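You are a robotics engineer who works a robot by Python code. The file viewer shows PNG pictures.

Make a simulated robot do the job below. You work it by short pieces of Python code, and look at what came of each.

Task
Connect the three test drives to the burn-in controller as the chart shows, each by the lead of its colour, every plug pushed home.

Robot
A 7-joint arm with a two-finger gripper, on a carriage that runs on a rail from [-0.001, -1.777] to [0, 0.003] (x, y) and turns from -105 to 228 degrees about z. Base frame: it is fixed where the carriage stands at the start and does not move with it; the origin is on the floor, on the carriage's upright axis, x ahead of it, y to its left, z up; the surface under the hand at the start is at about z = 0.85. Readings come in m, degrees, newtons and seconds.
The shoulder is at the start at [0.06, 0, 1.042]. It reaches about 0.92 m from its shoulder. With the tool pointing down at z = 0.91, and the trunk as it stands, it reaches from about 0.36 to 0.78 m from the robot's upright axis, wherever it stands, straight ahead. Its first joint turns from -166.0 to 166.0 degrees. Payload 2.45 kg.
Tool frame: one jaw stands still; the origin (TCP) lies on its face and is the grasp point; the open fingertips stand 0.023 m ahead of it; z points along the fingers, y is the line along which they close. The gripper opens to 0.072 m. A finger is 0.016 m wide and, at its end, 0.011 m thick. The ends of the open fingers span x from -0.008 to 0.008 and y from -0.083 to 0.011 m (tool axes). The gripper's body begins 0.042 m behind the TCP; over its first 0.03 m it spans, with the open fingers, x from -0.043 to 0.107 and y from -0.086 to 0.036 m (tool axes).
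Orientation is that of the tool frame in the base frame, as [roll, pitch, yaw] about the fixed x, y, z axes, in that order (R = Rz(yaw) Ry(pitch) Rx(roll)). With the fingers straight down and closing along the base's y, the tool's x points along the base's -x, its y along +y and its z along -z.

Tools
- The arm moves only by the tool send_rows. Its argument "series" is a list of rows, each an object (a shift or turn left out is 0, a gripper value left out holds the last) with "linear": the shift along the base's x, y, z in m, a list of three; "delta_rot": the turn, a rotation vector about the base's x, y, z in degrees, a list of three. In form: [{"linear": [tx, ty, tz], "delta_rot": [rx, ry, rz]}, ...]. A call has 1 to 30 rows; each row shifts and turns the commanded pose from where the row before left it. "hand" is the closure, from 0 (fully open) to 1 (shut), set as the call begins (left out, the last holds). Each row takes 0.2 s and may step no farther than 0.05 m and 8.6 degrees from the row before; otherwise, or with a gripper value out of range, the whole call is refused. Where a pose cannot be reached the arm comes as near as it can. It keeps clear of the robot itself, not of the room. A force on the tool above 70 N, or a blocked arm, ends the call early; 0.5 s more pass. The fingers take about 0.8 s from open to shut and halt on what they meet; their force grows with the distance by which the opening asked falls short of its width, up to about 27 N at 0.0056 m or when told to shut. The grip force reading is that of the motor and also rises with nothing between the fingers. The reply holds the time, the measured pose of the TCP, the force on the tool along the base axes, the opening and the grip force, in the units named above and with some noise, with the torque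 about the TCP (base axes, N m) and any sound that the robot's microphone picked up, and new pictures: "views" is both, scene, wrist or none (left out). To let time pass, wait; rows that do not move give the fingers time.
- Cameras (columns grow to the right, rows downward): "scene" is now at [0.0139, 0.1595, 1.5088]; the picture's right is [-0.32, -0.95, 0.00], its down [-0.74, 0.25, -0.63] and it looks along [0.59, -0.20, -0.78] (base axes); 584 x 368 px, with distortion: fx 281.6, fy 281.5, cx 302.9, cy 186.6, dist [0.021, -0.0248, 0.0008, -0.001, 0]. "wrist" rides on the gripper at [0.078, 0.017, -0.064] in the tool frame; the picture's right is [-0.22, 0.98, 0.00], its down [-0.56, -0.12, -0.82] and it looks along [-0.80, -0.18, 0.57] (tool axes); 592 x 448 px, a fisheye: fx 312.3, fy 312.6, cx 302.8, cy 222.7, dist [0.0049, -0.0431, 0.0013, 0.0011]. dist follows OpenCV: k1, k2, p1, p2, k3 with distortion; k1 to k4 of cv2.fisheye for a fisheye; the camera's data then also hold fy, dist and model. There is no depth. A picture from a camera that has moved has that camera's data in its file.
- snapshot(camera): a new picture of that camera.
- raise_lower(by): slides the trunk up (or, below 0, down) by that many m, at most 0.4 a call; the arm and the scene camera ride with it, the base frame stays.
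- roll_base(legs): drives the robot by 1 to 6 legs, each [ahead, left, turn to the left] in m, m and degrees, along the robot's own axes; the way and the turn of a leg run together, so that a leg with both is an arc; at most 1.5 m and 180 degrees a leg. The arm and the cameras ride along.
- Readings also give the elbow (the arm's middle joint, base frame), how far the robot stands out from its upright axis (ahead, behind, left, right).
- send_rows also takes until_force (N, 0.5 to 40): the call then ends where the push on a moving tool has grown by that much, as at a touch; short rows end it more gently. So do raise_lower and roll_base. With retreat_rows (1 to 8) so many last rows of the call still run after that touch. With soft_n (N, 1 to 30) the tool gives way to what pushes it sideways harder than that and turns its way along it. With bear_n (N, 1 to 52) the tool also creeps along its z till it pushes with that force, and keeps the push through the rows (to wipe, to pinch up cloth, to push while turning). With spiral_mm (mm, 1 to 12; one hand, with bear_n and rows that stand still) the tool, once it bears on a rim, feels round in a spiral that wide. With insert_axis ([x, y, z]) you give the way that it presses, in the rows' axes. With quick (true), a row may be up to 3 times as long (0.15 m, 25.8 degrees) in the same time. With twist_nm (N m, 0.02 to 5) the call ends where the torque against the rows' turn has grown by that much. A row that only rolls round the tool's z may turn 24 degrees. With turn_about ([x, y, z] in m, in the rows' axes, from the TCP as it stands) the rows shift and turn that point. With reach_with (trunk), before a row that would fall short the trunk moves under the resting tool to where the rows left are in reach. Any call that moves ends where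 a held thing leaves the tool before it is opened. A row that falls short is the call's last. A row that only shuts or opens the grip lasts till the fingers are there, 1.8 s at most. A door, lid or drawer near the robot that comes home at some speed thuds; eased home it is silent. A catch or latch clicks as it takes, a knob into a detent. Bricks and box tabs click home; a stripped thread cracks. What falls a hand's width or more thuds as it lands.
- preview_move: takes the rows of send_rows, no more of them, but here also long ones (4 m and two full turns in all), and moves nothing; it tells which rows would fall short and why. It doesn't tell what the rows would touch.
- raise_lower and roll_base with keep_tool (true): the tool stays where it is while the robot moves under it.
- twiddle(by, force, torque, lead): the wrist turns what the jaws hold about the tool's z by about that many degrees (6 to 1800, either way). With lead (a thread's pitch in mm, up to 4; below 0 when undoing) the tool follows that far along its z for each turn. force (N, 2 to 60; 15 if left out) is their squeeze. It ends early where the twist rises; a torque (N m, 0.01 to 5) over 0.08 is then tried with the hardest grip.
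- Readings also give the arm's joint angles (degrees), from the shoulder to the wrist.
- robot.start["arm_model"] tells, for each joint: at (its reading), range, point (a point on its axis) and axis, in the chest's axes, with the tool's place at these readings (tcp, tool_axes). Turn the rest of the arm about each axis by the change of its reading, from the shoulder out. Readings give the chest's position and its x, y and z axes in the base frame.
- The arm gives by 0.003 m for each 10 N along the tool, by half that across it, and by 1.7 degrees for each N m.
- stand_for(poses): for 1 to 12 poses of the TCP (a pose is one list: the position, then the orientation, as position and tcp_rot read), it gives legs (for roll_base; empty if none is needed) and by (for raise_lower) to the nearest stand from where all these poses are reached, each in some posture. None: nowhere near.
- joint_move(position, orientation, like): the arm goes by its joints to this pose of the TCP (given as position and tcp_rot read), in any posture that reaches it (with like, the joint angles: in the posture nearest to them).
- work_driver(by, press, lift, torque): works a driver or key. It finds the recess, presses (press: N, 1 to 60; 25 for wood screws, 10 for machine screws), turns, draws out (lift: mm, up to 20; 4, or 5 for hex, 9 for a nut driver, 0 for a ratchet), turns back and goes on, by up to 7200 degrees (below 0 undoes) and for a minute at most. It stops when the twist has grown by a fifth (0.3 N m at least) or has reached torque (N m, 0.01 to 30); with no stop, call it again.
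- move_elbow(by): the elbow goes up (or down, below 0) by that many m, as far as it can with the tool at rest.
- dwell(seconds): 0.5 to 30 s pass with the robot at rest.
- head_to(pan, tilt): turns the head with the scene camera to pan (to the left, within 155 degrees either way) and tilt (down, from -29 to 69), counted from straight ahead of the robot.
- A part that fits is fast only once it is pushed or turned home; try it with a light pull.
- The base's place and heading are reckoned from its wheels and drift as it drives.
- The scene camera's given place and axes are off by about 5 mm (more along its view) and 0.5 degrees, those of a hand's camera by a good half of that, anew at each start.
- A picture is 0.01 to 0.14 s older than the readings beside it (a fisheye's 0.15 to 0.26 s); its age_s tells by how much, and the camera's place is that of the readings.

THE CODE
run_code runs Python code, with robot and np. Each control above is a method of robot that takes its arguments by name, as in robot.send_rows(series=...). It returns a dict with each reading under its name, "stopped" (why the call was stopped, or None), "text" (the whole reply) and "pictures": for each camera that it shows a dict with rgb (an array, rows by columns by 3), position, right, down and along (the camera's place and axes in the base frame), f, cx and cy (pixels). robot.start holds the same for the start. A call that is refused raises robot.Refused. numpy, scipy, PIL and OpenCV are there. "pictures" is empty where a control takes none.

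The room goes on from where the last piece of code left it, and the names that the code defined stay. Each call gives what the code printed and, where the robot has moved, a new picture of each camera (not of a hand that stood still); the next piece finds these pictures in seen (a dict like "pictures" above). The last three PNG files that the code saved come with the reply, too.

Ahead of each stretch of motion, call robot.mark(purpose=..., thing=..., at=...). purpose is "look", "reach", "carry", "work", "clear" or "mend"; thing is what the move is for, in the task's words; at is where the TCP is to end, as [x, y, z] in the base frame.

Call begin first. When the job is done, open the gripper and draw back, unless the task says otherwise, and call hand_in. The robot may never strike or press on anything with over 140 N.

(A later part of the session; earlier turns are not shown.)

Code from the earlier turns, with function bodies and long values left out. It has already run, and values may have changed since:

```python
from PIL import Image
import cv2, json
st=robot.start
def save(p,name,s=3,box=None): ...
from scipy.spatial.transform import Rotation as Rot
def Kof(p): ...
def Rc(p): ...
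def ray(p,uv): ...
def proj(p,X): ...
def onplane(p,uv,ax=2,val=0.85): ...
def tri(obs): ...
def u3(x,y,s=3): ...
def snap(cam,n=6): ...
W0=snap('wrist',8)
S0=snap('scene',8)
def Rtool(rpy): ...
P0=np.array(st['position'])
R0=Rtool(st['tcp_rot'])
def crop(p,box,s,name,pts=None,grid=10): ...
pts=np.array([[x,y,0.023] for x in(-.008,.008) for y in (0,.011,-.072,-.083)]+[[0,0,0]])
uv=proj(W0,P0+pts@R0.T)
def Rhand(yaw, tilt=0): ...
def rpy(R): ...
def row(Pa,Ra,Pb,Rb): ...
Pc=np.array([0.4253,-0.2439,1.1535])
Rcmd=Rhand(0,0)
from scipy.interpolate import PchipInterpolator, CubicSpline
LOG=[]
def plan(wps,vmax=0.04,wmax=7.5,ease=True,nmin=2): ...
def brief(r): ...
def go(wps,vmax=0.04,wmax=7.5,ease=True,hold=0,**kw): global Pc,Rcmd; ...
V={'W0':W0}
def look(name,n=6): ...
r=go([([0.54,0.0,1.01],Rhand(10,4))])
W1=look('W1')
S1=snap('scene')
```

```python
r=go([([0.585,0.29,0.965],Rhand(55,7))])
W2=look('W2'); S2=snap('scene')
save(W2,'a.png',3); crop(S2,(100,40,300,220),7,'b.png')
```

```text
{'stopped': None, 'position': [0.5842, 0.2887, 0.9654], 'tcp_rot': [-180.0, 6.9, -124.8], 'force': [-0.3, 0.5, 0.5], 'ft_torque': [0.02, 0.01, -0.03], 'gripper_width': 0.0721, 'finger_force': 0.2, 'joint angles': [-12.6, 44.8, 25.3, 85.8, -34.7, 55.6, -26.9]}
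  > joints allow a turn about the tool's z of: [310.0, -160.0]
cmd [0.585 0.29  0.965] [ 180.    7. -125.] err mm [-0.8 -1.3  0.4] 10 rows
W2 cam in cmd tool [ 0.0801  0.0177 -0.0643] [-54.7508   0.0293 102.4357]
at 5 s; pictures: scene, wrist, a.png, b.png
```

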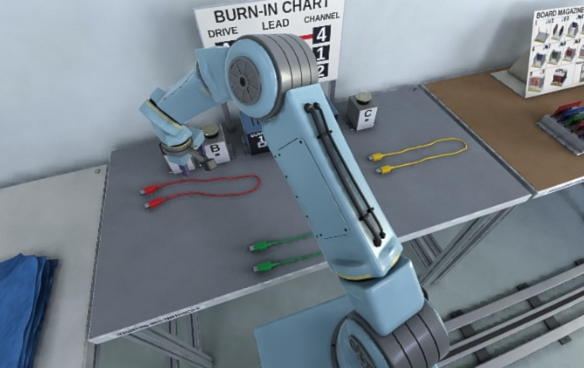

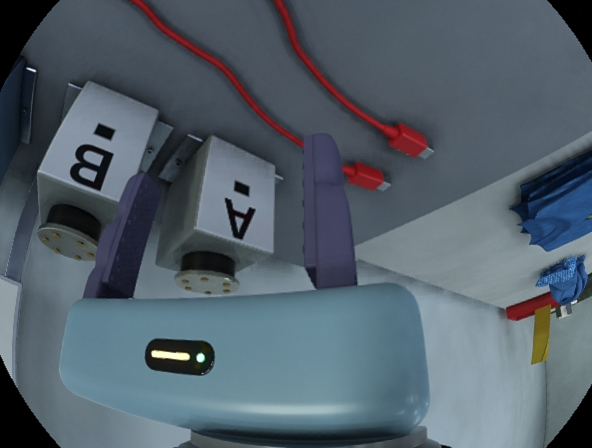

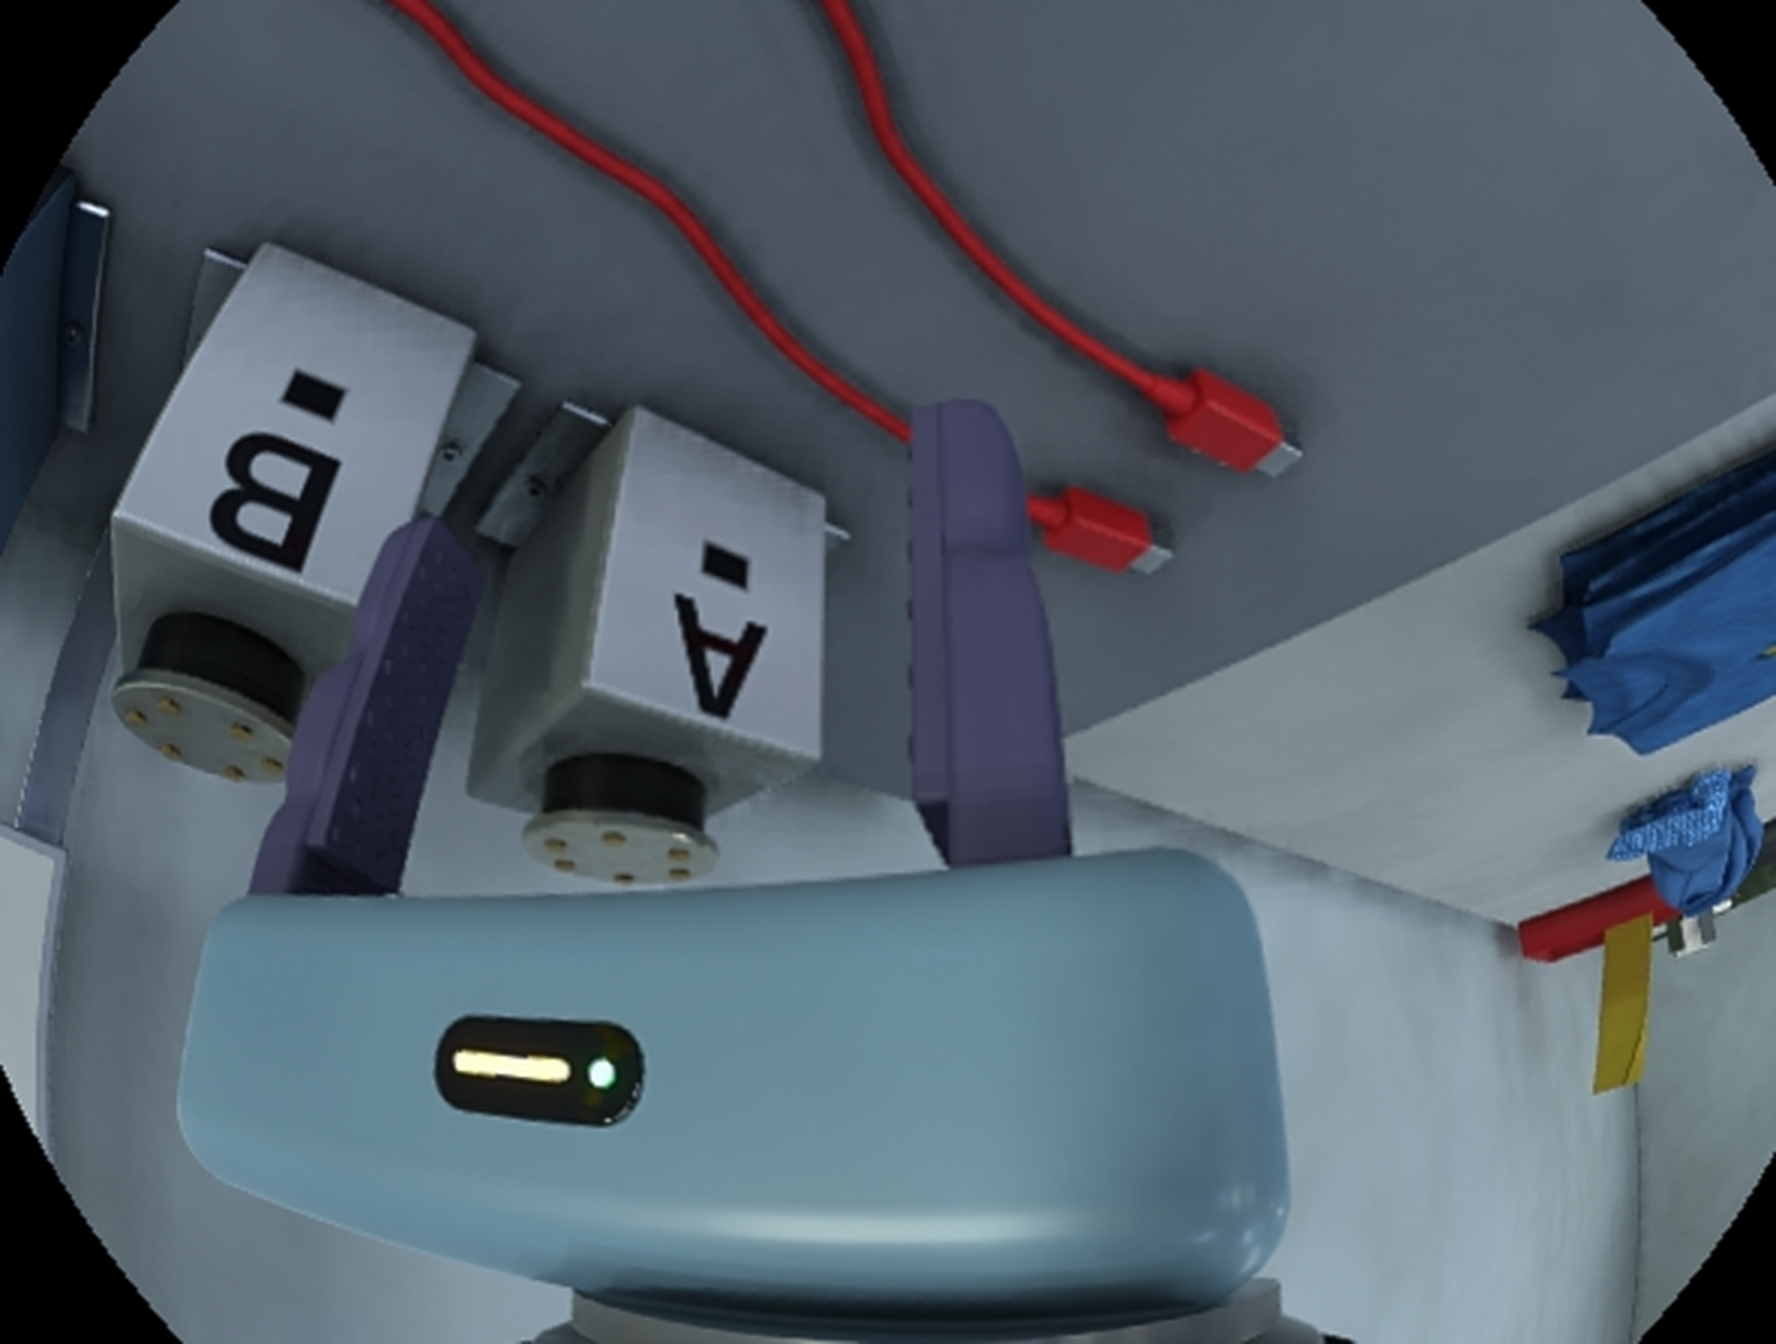

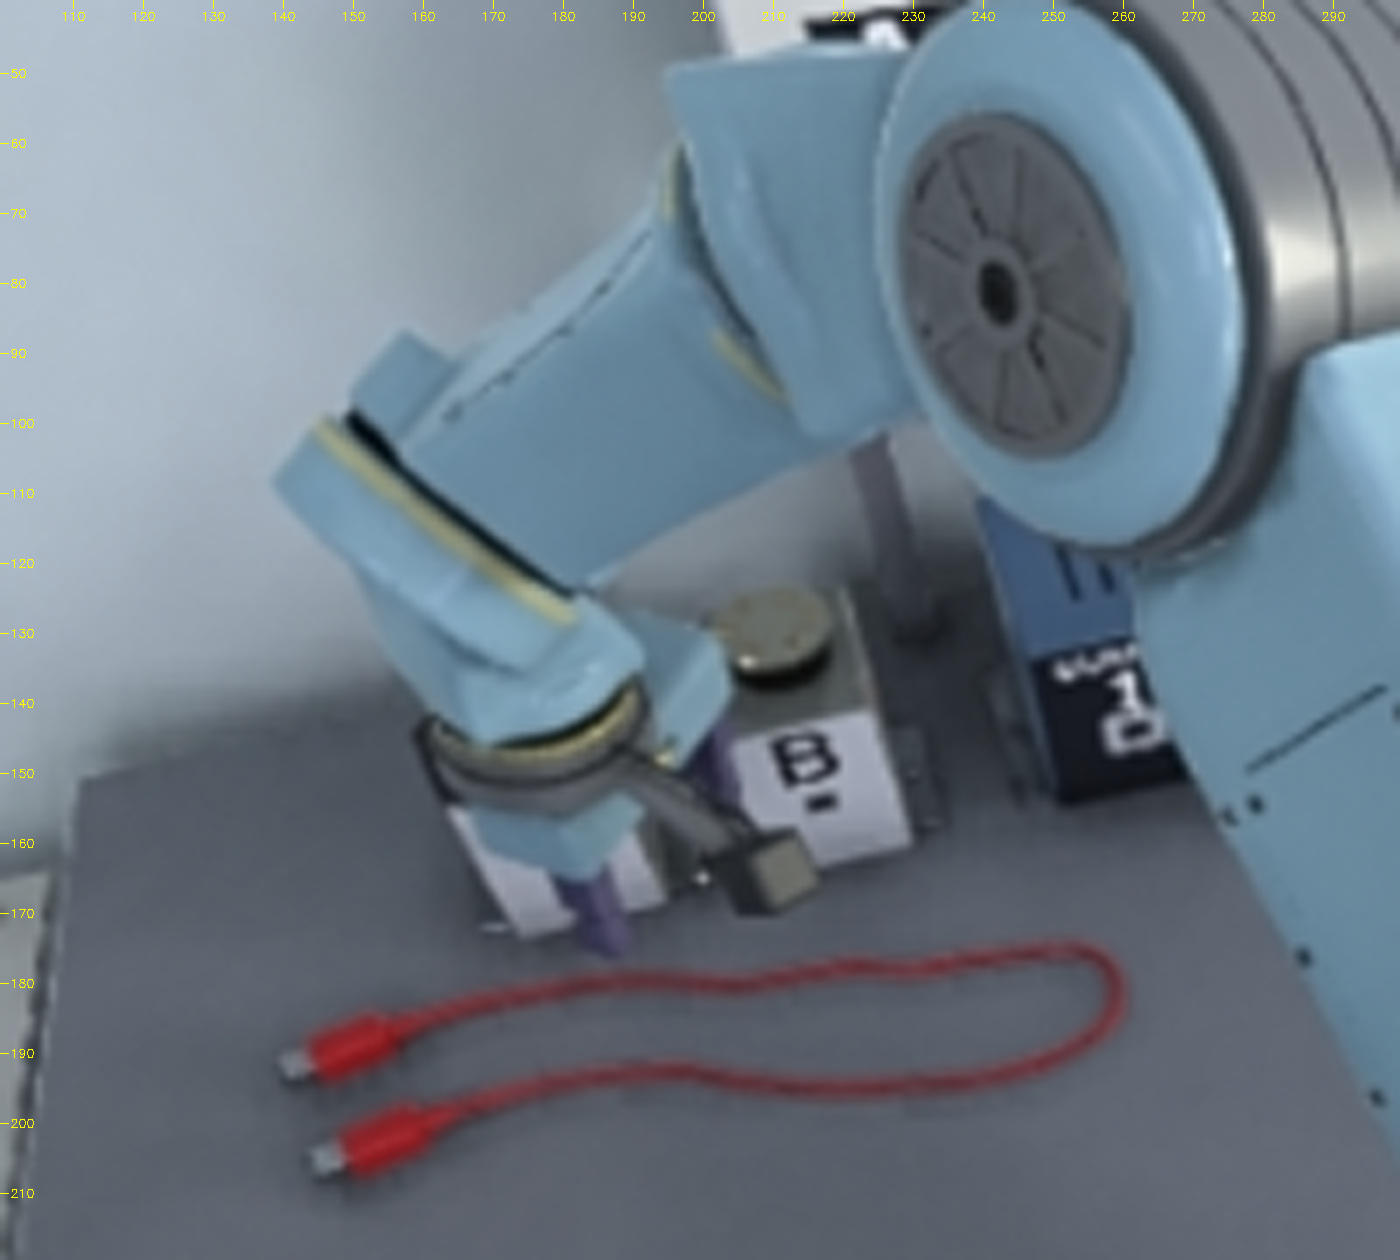

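```python
from scipy import ndimage as ndi
from scipy.optimize import least_squares
def blob(p,uv,rad=9,s=6,dark=True):
    u,v=int(round(uv[0])),int(round(uv[1]))
    g=p['rgb'][v-rad:v+rad+1,u-rad:u+rad+1].astype(np.float32).mean(2)
    g=cv2.resize(g,None,fx=s,fy=s,interpolation=cv2.INTER_CUBIC)
    c=int((uv[1]-v+rad+.5)*s),int((uv[0]-u+rad+.5)*s)
    lo=g[c[0]-s:c[0]+s,c[1]-s:c[1]+s].min(); hi=np.percentile(g,80)
    lab,n=ndi.label(g<(lo+hi)/2); m=lab==lab[c]
    if lab[c]==0 or m[0].any() or m[-1].any() or m[:,0].any() or m[:,-1].any(): print('bad blob',uv); return np.array(uv,float)
    y,x=ndi.center_of_mass(m); return np.array([(x+.5)/s-.5+u-rad,(y+.5)/s-.5+v-rad])
OBS={}
def add(view,name,uv): OBS.setdefault(name,{})[view]=np.array(uv,float)
V['S0']=S0
for n,uv in [('s5',(404.3,162.6)),('s4',(437,158.4)),('s3',(468.6,155)),('s2',(497,152.5)),('s1',(522.7,150.5)),('sB',(575.8,147.7))]: add('W0',n,blob(W0,uv))
for n,uv in [('s5',(518,584)),('s4',(663,574)),('s3',(822,565)),('s1',(1154,553)),('sB',(1512,550)),('sA',(1693,555)),('sC',(218,610))]: add('W1',n,blob(W1,u3(*uv),12))
for n,uv in [('sB',(314,395)),('sA',(725,565))]: add('W2',n,blob(W2,u3(*uv),15))
for n,uv in [('sA',(179.7,162.7)),('sB',(216.8,154.1)),('sC',(366,119.6)),('s1',(261.7,143.7)),('s2',(278,139.7)),('s3',(294.2,136)),('s4',(309.6,132.3)),('s5',(324.8,129))]: add('S0',n,blob(S0,uv,4))
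for k,v in OBS.items(): print(k,v)
crop(W1,(420,140,592,280),8,'a.png'); crop(W2,(20,60,300,310),5,'b.png'); crop(W2,(325,105,445,205),12,'c.png')
```

```text
s5 {'W0': array([404.1643, 162.4336]), 'W1': array([172.3176, 194.1625]), 'S0': array([324.9755, 129.045 ])}
s4 {'W0': array([437.3404, 158.5717]), 'W1': array([220.5905, 190.752 ]), 'S0': array([309.5674, 132.7763])}
s3 {'W0': array([468.5475, 155.3036]), 'W1': array([273.9687, 187.7158]), 'S0': array([294.1146, 136.2437])}
s2 {'W0': array([497.0563, 152.737 ]), 'S0': array([278.1051, 140.0368])}
s1 {'W0': array([522.7352, 150.7559]), 'W1': array([384.4077, 183.5809]), 'S0': array([261.6886, 143.8001])}
sB {'W0': array([576.0164, 147.9604]), 'W1': array([503.5219, 182.9862]), 'W2': array([104.1459, 131.393 ]), 'S0': array([216.8266, 154.195 ])}
sA {'W1': array([563.8957, 184.6886]), 'W2': array([241.3074, 188.0853]), 'S0': array([179.8731, 162.7151])}
sC {'W1': array([ 72.249 , 203.6454]), 'S0': array([366.157, 119.588])}
at 5 s; pictures: a.png, b.png, c.png
```

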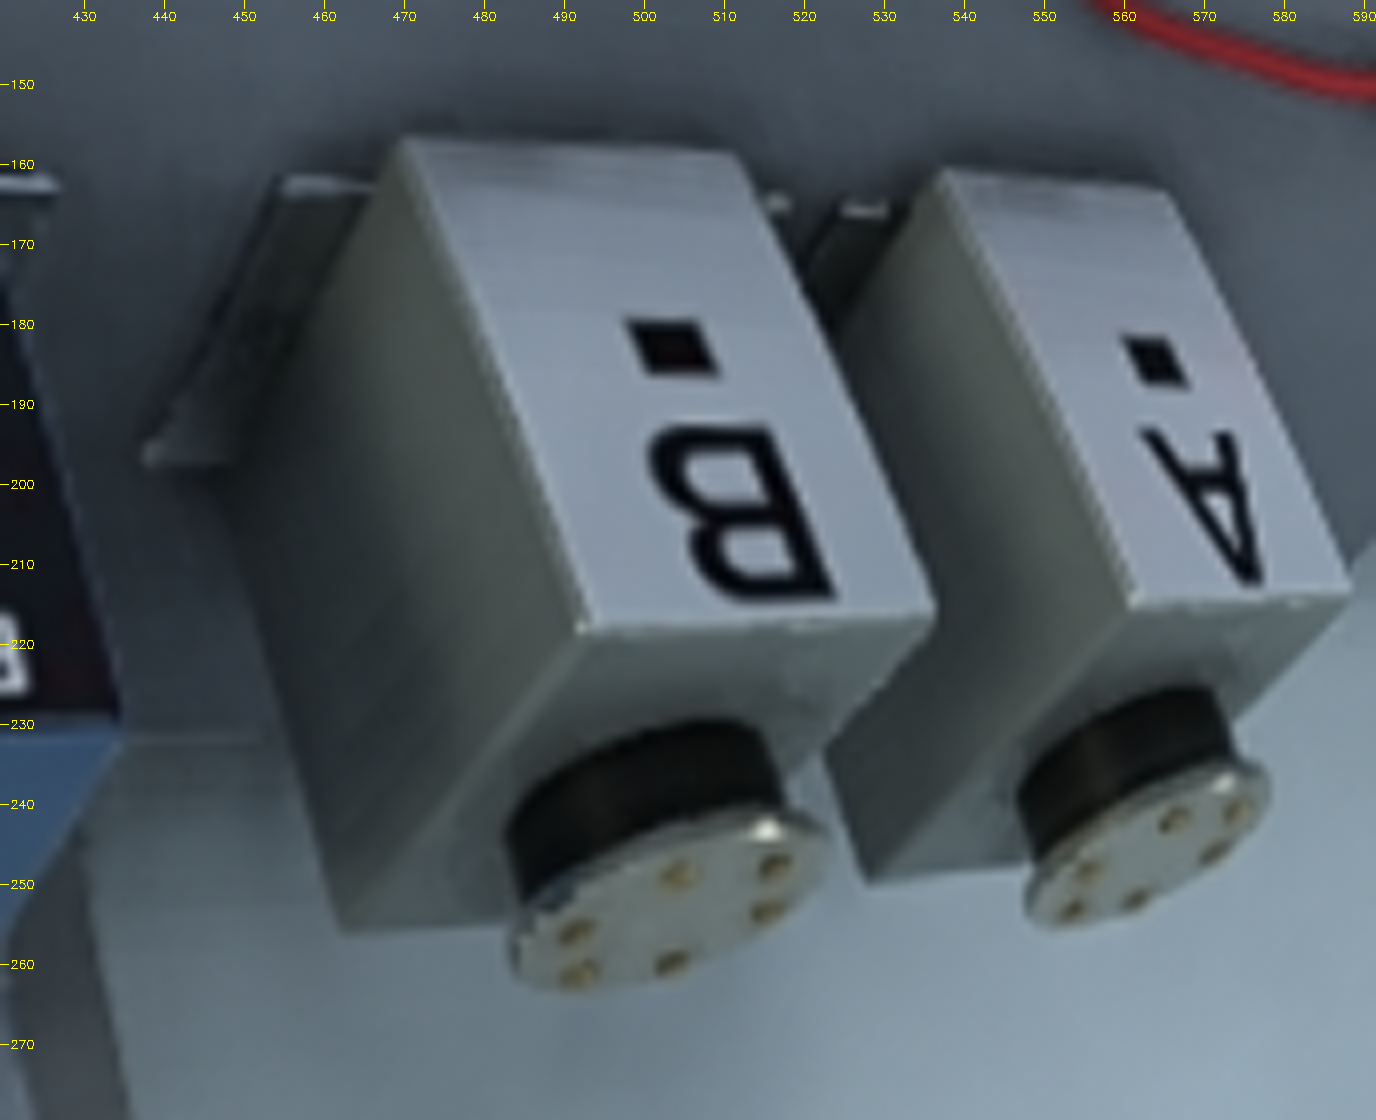

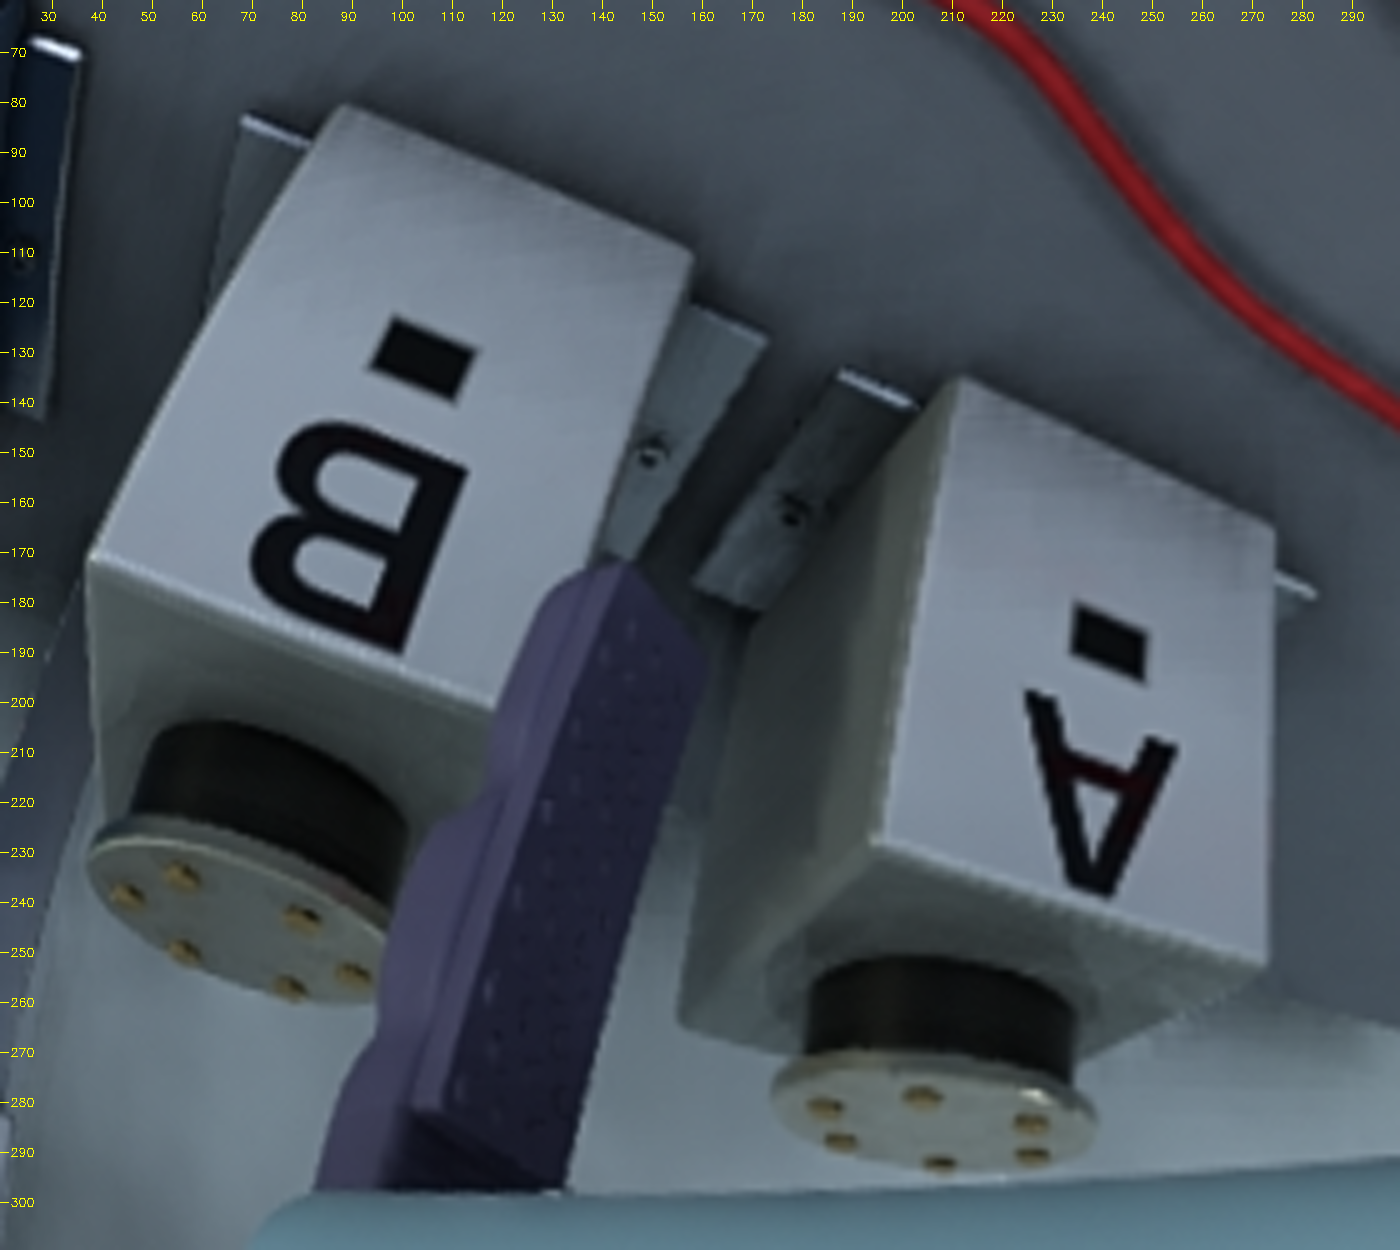

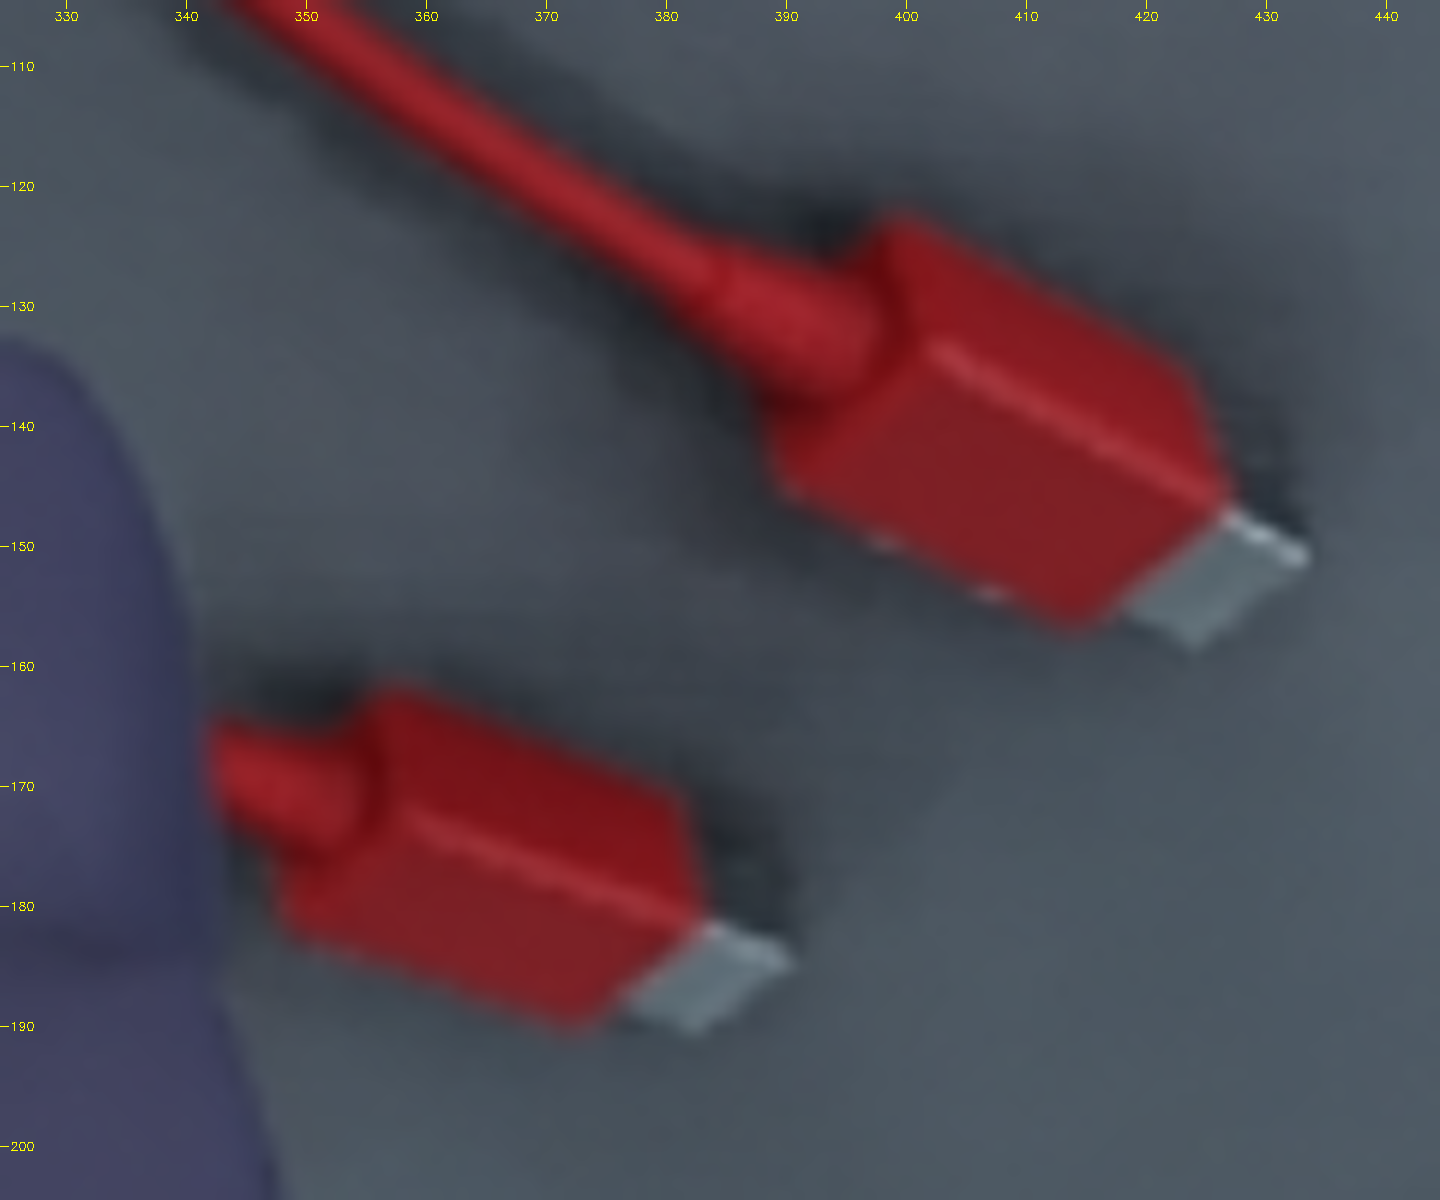

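```python
def cp(box,s,X,Y): return np.array([box[0]+(X+.5)/s-.5,box[1]+(Y+.5)/s-.5])
b1=[cp((420,140),8,*q) for q in [(678,875),(775,866),(768,911),(672,963),(580,975),(578,931),(1175,819),(1235,811),(1215,851),(1134,900),(1073,909),(1089,869)]]
b2=[cp((20,60),5,*q) for q in [(182,877),(303,916),(352,974),(290,987),(184,952),(126,896),(922,1097),(1031,1121),(1032,1156),(940,1163),(841,1141),(826,1107)]]
X1=np.array([onplane(W1,q,2,.957) for q in b1]);X2=np.array([onplane(W2,q,2,.957) for q in b2])
print(np.c_[X1[:,:2],X2[:,:2]])
for (a,b,rr) in [(W0,None,st),(W1,None,LOG[0][2]),(W2,None,LOG[1][2])]:
    R=Rtool(rr['tcp_rot']); print(R.T@(a['position']-np.array(rr['position'])),rpy(R.T@Rc(a)))
crop(W1,(110,120,370,310),5,'a.png')
```

```text
[[0.7019 0.1923 0.7044 0.2098]
 [0.7019 0.2091 0.7028 0.2264]
 [0.7162 0.2173 0.718  0.2346]
 [0.7307 0.2088 0.7323 0.2266]
 [0.7315 0.193  0.7334 0.2101]
 [0.7164 0.1842 0.7191 0.2012]
 [0.7009 0.2939 0.7019 0.3103]
 [0.7007 0.31   0.7007 0.3263]
 [0.7145 0.3178 0.716  0.3351]
 [0.7292 0.3092 0.7299 0.3269]
 [0.7293 0.2933 0.7305 0.3107]
 [0.7148 0.2847 0.7162 0.3023]]
[ 0.0778  0.0185 -0.0633] [-54.9581   0.1114 102.4278]
[ 0.0797  0.0165 -0.0649] [-54.9497   0.1164 102.5071]
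[ 0.0787  0.0181 -0.0636] [-54.8537   0.0274 102.6342]
at 5 s; pictures: a.png
```

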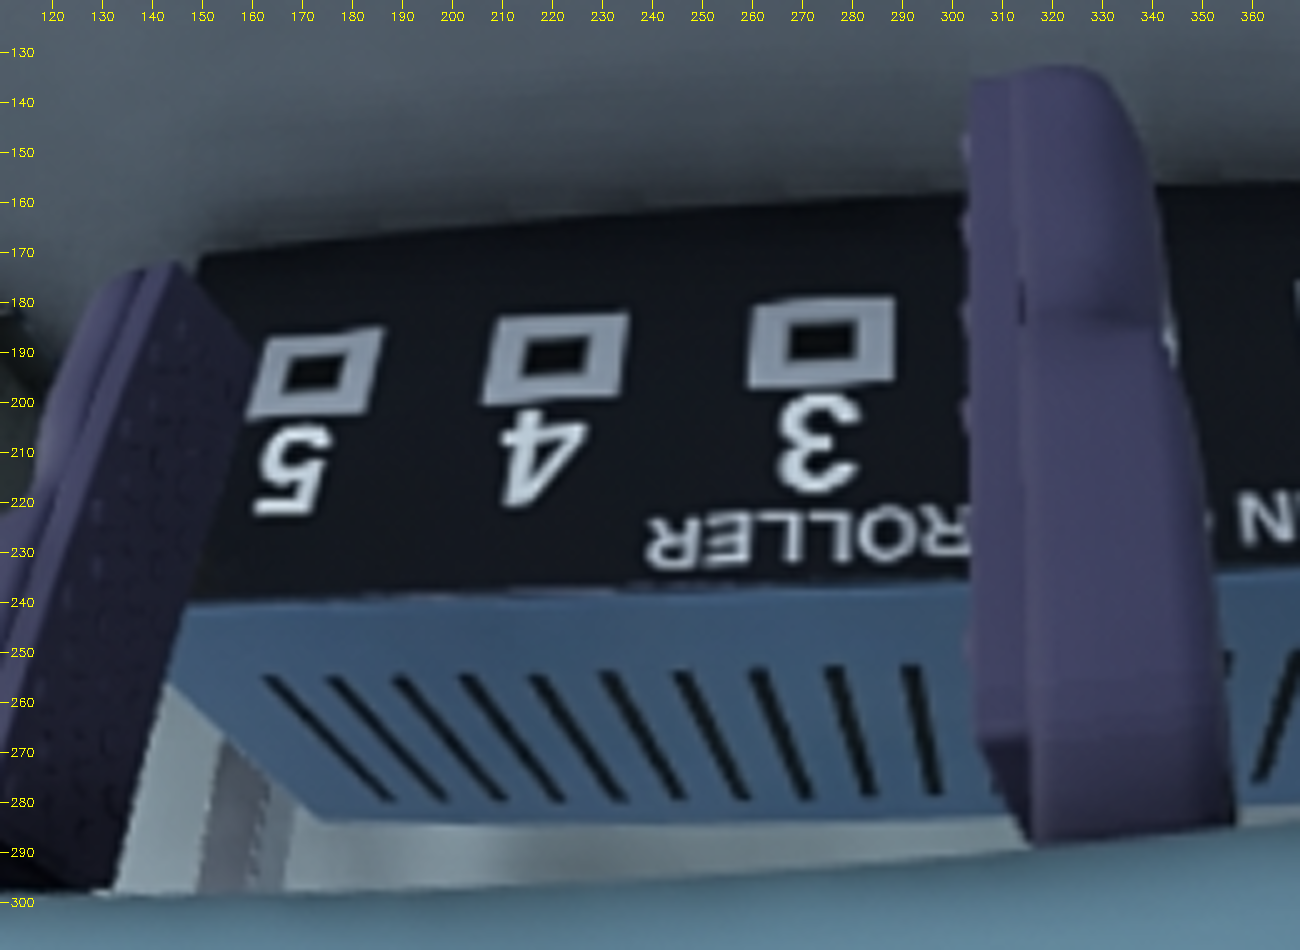

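```python
for i in range(12): add('W1','b%d'%i,b1[i]); add('W2','b%d'%i,b2[i])
SIG={'b%d'%i:0.4 for i in range(12)}
for n,a,b in [('Bbr',(403,136),(346,104)),('Bbl',(735,153),(695,255)),('Btr',(583,628),(92,556)),('Abr',(943,168),(958,375)),('Abl',(1167,190),(1277,527)),('Atr',(1130,602),(876,840)),('Atl',(1349,590),(1266,964))]:
    add('W1',n,cp((420,140),8,*a)); add('W2',n,cp((20,60),5,*b)); SIG[n]=0.8
# slots of the controller (front and back ends) seen in W0 and W1
f0=[(262,506),(322,497),(380,490),(437,483),(491,476),(545,469),(598,463),(651,457),(703,451),(753,442)]
k0=[(254,659),(305,653),(356,645),(407,638),(457,630),(509,622),(557,616),(604,609),(652,604),(698,597)]
f1=[(269,677),(333,677),(399,677),(467,676),(537,675),(609,673),(682,672),(758,669),(834,667),(910,665)]
k1=[(391,799),(445,799),(502,800),(559,800),(620,800),(681,799),(742,799),(805,798),(870,796),(935,794)]
for i in range(0,10,3):
    add('W0','f%d'%i,cp((360,120),6,*f0[i])); add('W1','f%d'%i,cp((110,120),5,*f1[i])); SIG['f%d'%i]=0.7
    add('W0','k%d'%i,cp((360,120),6,*k0[i])); add('W1','k%d'%i,cp((110,120),5,*k1[i])); SIG['k%d'%i]=0.7
Tt=np.array([0.0787,0.0177,-0.0639]); TR=Rot.from_euler('xyz',[-54.92,0.085,102.52],degrees=True).as_matrix()
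def toolpose(p):
    R=Rc(p)@TR.T; return p['position']-R@Tt,R
FING=[([0.008,0,0.023],(303.7,135.3)),([0.008,-0.0721,0.023],(144.8,171.5)),([-0.008,-0.0721,0.023],(161.7,192))]
def corr(p,d):
    q=dict(p); R=Rc(p); R2=R@Rot.from_rotvec(d[3:6],degrees=True).as_matrix()
    q['position']=p['position']+R@d[:3]/1000; q['right'],q['down'],q['along']=R2.T; return q
CAL={'w':np.zeros(6),'s':np.zeros(6)}; PT={}; DV={}
def ba(fing=1.5,pv=(0.3,0.04),show=True):
    names=[n for n in OBS if len(OBS[n])>1]; views=sorted({v for n in names for v in OBS[n]})
    wv=[v for v in views if v[0]=='W']
    x0=np.r_[CAL['w'],CAL['s'],np.zeros(6*len(wv)),np.concatenate([(PT[n] if n in PT else tri([(V[v],OBS[n][v]) for v in OBS[n]])[0])*1000 for n in names])]
    def cams(x): return {v:(corr(V[v],x[:6]+x[12+6*wv.index(v):18+6*wv.index(v)]) if v[0]=='W' else corr(V[v],x[6:12])) for v in views}
    o=12+6*len(wv); idx={v:[i for i,n in enumerate(names) if v in OBS[n]] for v in views}
    def res(x,det=False):
        C=cams(x); X=x[o:].reshape(-1,3)/1000; r=[];D={}
        for v in views:
            e=np.atleast_2d(proj(C[v],X[idx[v]]))-np.array([OBS[names[i]][v] for i in idx[v]]); D[v]=e
            r.append((e/np.array([SIG.get(names[i],0.2) for i in idx[v]])[:,None]).ravel())
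        P,R=toolpose(W0); e=proj(corr(W0,x[:6]),P+np.array([f[0] for f in FING])@R.T)-np.array([f[1] for f in FING]); D['fing']=e
        r.append(e.ravel()/fing)
        r+= [x[:3]/3,x[3:6]/0.35,x[6:9]/6,x[9:12]/0.5,(x[12:o].reshape(-1,6)/np.r_[[pv[0]]*3,[pv[1]]*3]).ravel()]
        return D if det else np.concatenate(r)
    s=least_squares(res,x0,loss='soft_l1',f_scale=2); x=s.x; sd=np.sqrt(np.diag(np.linalg.inv(s.jac.T@s.jac)))
    CAL['w']=x[:6];CAL['s']=x[6:12]
    for i,v in enumerate(wv): DV[v]=x[12+6*i:18+6*i]
    for i,n in enumerate(names): PT[n]=x[o+3*i:o+3*i+3]/1000
    if show:
        print('cost',s.cost,'w',x[:6],sd[:6],'\ns',x[6:12]); D=res(x,True)
        print({v:round(float(np.sqrt((e**2).mean())),2) for v,e in D.items()},D['fing'].ravel())
        for v in wv: print(v,np.round(DV[v],2))
        for i,n in enumerate(names):
            if n[0] in 'sAB' or n in('b6','b7'): print(n,PT[n],np.round(sd[o+3*i:o+3*i+3],1))
ba(100); ba(1.5)
def cw(p): return corr(p,CAL['w'])
def cs(p): return corr(p,CAL['s'])
```

```text
cost 5.613420998499563 w [-1.0248 -0.2194 -3.2253 -0.3248  0.0266  0.2428] [1.7802 2.6134 2.2592 0.16   0.168  0.1297] 
s [-0.8179  1.1856  4.976  -0.3301 -0.2285  0.2299]
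{'S0': 0.05, 'W0': 0.07, 'W1': 0.08, 'W2': 0.06, 'fing': 4.98} [-4.245   6.9059 -2.5864  5.481  -1.4478  6.6506]
W0 [-0.09 -0.07  0.07  0.01 -0.02 -0.01]
W1 [ 0.14  0.21 -0.17 -0.02  0.03  0.01]
W2 [-0.05 -0.13  0.06  0.01 -0.    0.01]
s5 [ 0.6912 -0.1438  0.8859] [2.4 2.6 3.2]
s4 [ 0.6911 -0.0896  0.8859] [2.4 2.5 3.2]
s3 [ 0.6907 -0.0354  0.8862] [2.5 2.4 3.2]
s2 [0.6904 0.0187 0.8863] [2.9 2.3 3.4]
s1 [0.6901 0.0729 0.8865] [2.9 2.2 3.3]
sB [0.6893 0.2145 0.8871] [3.3 1.8 3.4]
sA [0.689  0.3244 0.8869] [3.4 2.1 3.4]
sC [ 0.6921 -0.297   0.8852] [3.8 4.2 3.9]
b6 [0.7179 0.3153 0.9531] [3.8 2.2 3.2]
b7 [0.719  0.3341 0.9525] [3.9 2.4 3.2]
Bbr [0.6909 0.1835 0.8483] [3.5 1.9 3.7]
Bbl [0.6901 0.2458 0.849 ] [3.7 2.  3.8]
Btr [0.6915 0.1825 0.9299] [3.4 1.9 3.3]
Abr [0.6888 0.2921 0.8498] [3.9 2.3 4. ]
Abl [0.6896 0.3565 0.8483] [4.5 3.4 4.5]
Atr [0.692  0.2933 0.9293] [4.  2.3 3.5]
Atl [0.6913 0.3573 0.9295] [4.9 3.7 3.8]
cost 7.029525120795183 w [-2.3808  2.3274 -2.9274 -0.3549  0.0334  0.2817] [0.5411 0.5927 1.1999 0.1569 0.0987 0.0818] 
s [ 0.189   0.5128  1.6425 -0.2281 -0.2647  0.2907]
{'S0': 0.06, 'W0': 0.06, 'W1': 0.08, 'W2': 0.06, 'fing': 0.67} [-0.6918 -0.0736 -0.1801 -0.4648  0.7956  1.1386]
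W0 [-0.12 -0.07  0.08  0.01 -0.03 -0.01]
W1 [ 0.21  0.22 -0.17 -0.02  0.04  0.01]
W2 [-0.08 -0.16  0.04  0.01 -0.01  0.01]
s5 [ 0.6932 -0.1454  0.8876] [1.5 0.8 1.3]
s4 [ 0.6932 -0.0911  0.8876] [1.5 0.8 1.3]
s3 [ 0.6929 -0.0367  0.8878] [1.5 0.7 1.4]
s2 [0.693  0.0176 0.8878] [1.8 0.9 1.6]
s1 [0.6928 0.0719 0.8879] [1.8 0.7 1.5]
sB [0.6923 0.2144 0.8884] [1.7 0.7 1.4]
sA [0.6919 0.3249 0.8883] [1.9 1.1 1.5]
sC [ 0.6948 -0.2998  0.8863] [2.7 2.8 2.3]
b6 [0.721  0.3157 0.9549] [2.4 1.2 1.3]
b7 [0.7221 0.3346 0.9543] [2.5 1.5 1.4]
Bbr [0.6939 0.1833 0.8493] [2.1 0.9 2. ]
Bbl [0.6931 0.246  0.8501] [2.4 1.1 2.2]
Btr [0.6945 0.1822 0.9313] [2.  0.8 1.5]
Abr [0.6918 0.2925 0.8509] [2.7 1.5 2.5]
Abl [0.6927 0.3573 0.8494] [3.4 2.9 3.2]
Atr [0.695  0.2936 0.9309] [2.9 1.5 1.8]
Atl [0.6943 0.3579 0.9312] [4.  3.2 2.3]
at 5 s; pictures: none, as the robot has not moved
```

```python
ZT=0.850
def plugpose(x,y,yaw,H): return np.array([x,y,ZT+H/2]),Rot.from_euler('z',yaw,degrees=True).as_matrix()
o2=[cp((325,105),12,*q) for q in [(897,205),(1192,368),(1238,500),(1078,638),(776,490),(925,345),(1314,558),(1195,652)]]
o1=[cp((325,105),12,*q) for q in [(385,678),(685,790),(712,918),(578,1040),(280,930),(405,815),(798,963),(697,1036)]]
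def cor(L,W,H,tl,tw,th): return np.array([[-L/2,W/2,-H/2],[L/2,W/2,-H/2],[L/2,W/2,H/2],[L/2,-W/2,H/2],[-L/2,-W/2,H/2],[-L/2,W/2,H/2],[L/2+tl,tw/2,th/2],[L/2+tl,-tw/2,th/2]])
def f(x):
    c=cor(*x[6:]/1000); r=[]
    for k,o in ((0,o1),(3,o2)):
        P,R=plugpose(x[k]/1000,x[k+1]/1000,x[k+2],x[8]/1000); r.append((proj(cw(W2),P+c@R.T)-o).ravel())
    r.append([(x[11]-6)/1.]); return np.concatenate(r)
s=least_squares(f,[645,420,97,590,407,97,32,20,12,13,12,6]); print(s.x,np.round(s.fun,1))
for q in [(233,124),(211,0)]: pass
sA=[cp((20,60),5,*q) for q in [(1074,601),(1149,630),(1146,685),(1069,653)]]
sB=[cp((20,60),5,*q) for q in [(394,316),(480,348),(457,405),(369,369)]]
print(np.array([onplane(cw(W2),q,0,0.692) for q in sA+sB]))
```

```text
[645.5312 423.948  103.3311 590.8998 410.4252 103.5894  29.4814  16.3363
  12.5385  12.1707  12.1028   6.7354] [ 0.1  0.1 -0.1  0.6 -0.1  0.9 -0.2 -0.5 -0.4  0.1  0.3 -0.1  0.2 -0.6
  0.2 -0.4 -0.4  0.1 -0.1  0.3  0.   0.6 -0.3 -0.1 -0.6  0.1  0.9 -0.1
  0.2 -0.3  0.2 -0.5  0.7]
[[0.692  0.3184 0.8836]
 [0.692  0.3322 0.883 ]
 [0.692  0.3324 0.8932]
 [0.692  0.3185 0.8931]
 [0.692  0.2079 0.884 ]
 [0.692  0.2215 0.8835]
 [0.692  0.2217 0.8936]
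 [0.692  0.208  0.8936]]
at 5 s; pictures: none, as the robot has not moved
```

```python
BOX={'A':([.690,.291,.85],[.775,.360,.933]),'Af':([.711,.297,.85],[.765,.353,.958]),'B':([.690,.181,.85],[.775,.248,.933]),'Bf':([.711,.186,.85],[.765,.242,.958]),
 'C':([.692,-.334,.85],[.777,-.265,.933]),'Cf':([.713,-.328,.85],[.767,-.272,.958]),'ctl':([.691,-.187,.85],[.80,.115,.943]),'chart':([.80,-.25,.85],[.86,.18,1.3])}
def boxpts(lo,hi,n=7): return np.array(np.meshgrid(*[np.linspace(a,b,n) for a,b in zip(lo,hi)])).reshape(3,-1).T
def handpts(op): return np.r_[boxpts([-.043,-.086,-.11],[.043,.036,-.042],9),boxpts([.04,-.003,-.10],[.107,.036,-.042],5),boxpts([-.008,0,-.042],[.008,.014,.023],4),boxpts([-.008,-op-.014,-.042],[.008,-op,.023],4)]
def clear(wps,op=0.036,**kw):
    rows,_,_=plan(wps,**kw); P,R=Pc.copy(),Rcmd.copy(); hp=handpts(op); out=[]
    for w in rows:
        P=P+w['linear']; R=Rot.from_rotvec(w['delta_rot'],degrees=True).as_matrix()@R; X=P+hp@R.T
        d={k:np.linalg.norm(np.maximum(np.maximum(np.array(lo)-X,X-np.array(hi)),0),axis=1).min() for k,(lo,hi) in BOX.items()}
        k=min(d,key=d.get); out.append((k,round(d[k]*1000)))
    print(out, robot.preview_move(series=rows)['text'])
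def hd(yaw): return np.array([np.cos(np.radians(yaw)),np.sin(np.radians(yaw)),0])
PW=0.0165
def grasp(c,yaw,tilt,gap=0.0015,up=0.0,fwd=0.0):
    t=np.radians(tilt); z=ZT+0.0017+0.023*np.cos(t)+0.008*np.sin(t)
    P=np.array([c[0],c[1],0])+hd(yaw+90)*(PW/2+gap)+hd(yaw)*(fwd-(z-ZT-0.0065)*np.tan(t)); P[2]=z+up
    return P,Rhand(yaw,tilt)
r1=(0.6455,0.4239,103.3); r2=(0.5909,0.4104,103.6)
pg=grasp(r1,r1[2],12,gap=0.006,up=0.032)
wps=[([0.612,0.385,0.945],Rhand(85,10)),pg]
clear(wps)
robot.mark(purpose='reach',thing='red lead, first plug',at=list(grasp(r1,r1[2],12)[0]))
```

```text
[('A', 56), ('A', 50), ('A', 42), ('A', 36), ('A', 33), ('Af', 18), ('Af', 11), ('A', 20), ('A', 19)] every row is in reach
at 5 s; pictures: scene, wrist
```

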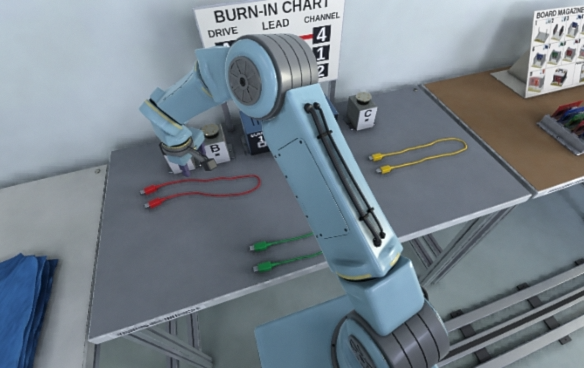

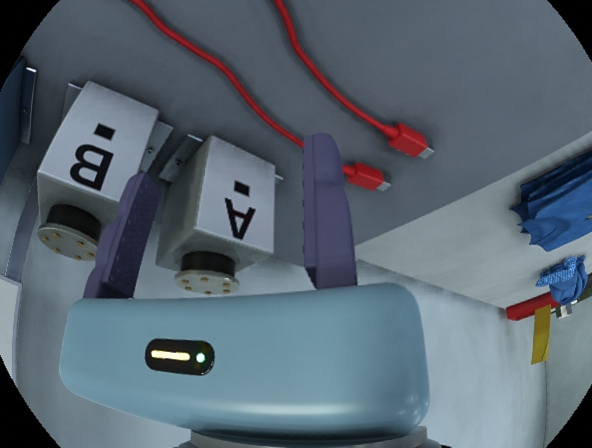

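```python
wps=[([0.612,0.398,0.948],Rhand(90,10)),pg]
clear(wps)
r=go(wps,hand=0.5)
W3=look('W3')
P,R=plugpose(*r1,0.0125)
crop(W3,(200,30,400,190),7,'a.png',proj(cw(W3),P+cor(.0295,.0163,.0125,.012,.012,.0067)@R.T))
```

```text
[('A', 58), ('A', 53), ('A', 48), ('A', 41), ('A', 39), ('Af', 29), ('Af', 17), ('A', 23), ('A', 19)] every row is in reach
{'stopped': None, 'position': [0.6324, 0.4161, 0.9063], 'tcp_rot': [180.0, 12.0, -76.9], 'force': [0.4, 0.4, 0.2], 'ft_torque': [0.0, 0.01, 0.0], 'gripper_width': 0.0358, 'finger_force': 0.2, 'joint angles': [-20.9, 68.1, 34.6, 49.3, -44.2, 75.3, -80.3]}
  > joints allow a turn about the tool's z of: [290.0, -90.0]
cmd [0.6326 0.4166 0.9079] [180.   12.  -76.7] err mm [-0.1789 -0.5169 -1.5607] 9 rows
W3 cam in cmd tool [ 0.0792  0.0173 -0.0654] [-54.984   -0.0221 102.7651]
at 7 s; pictures: scene, wrist, a.png
```

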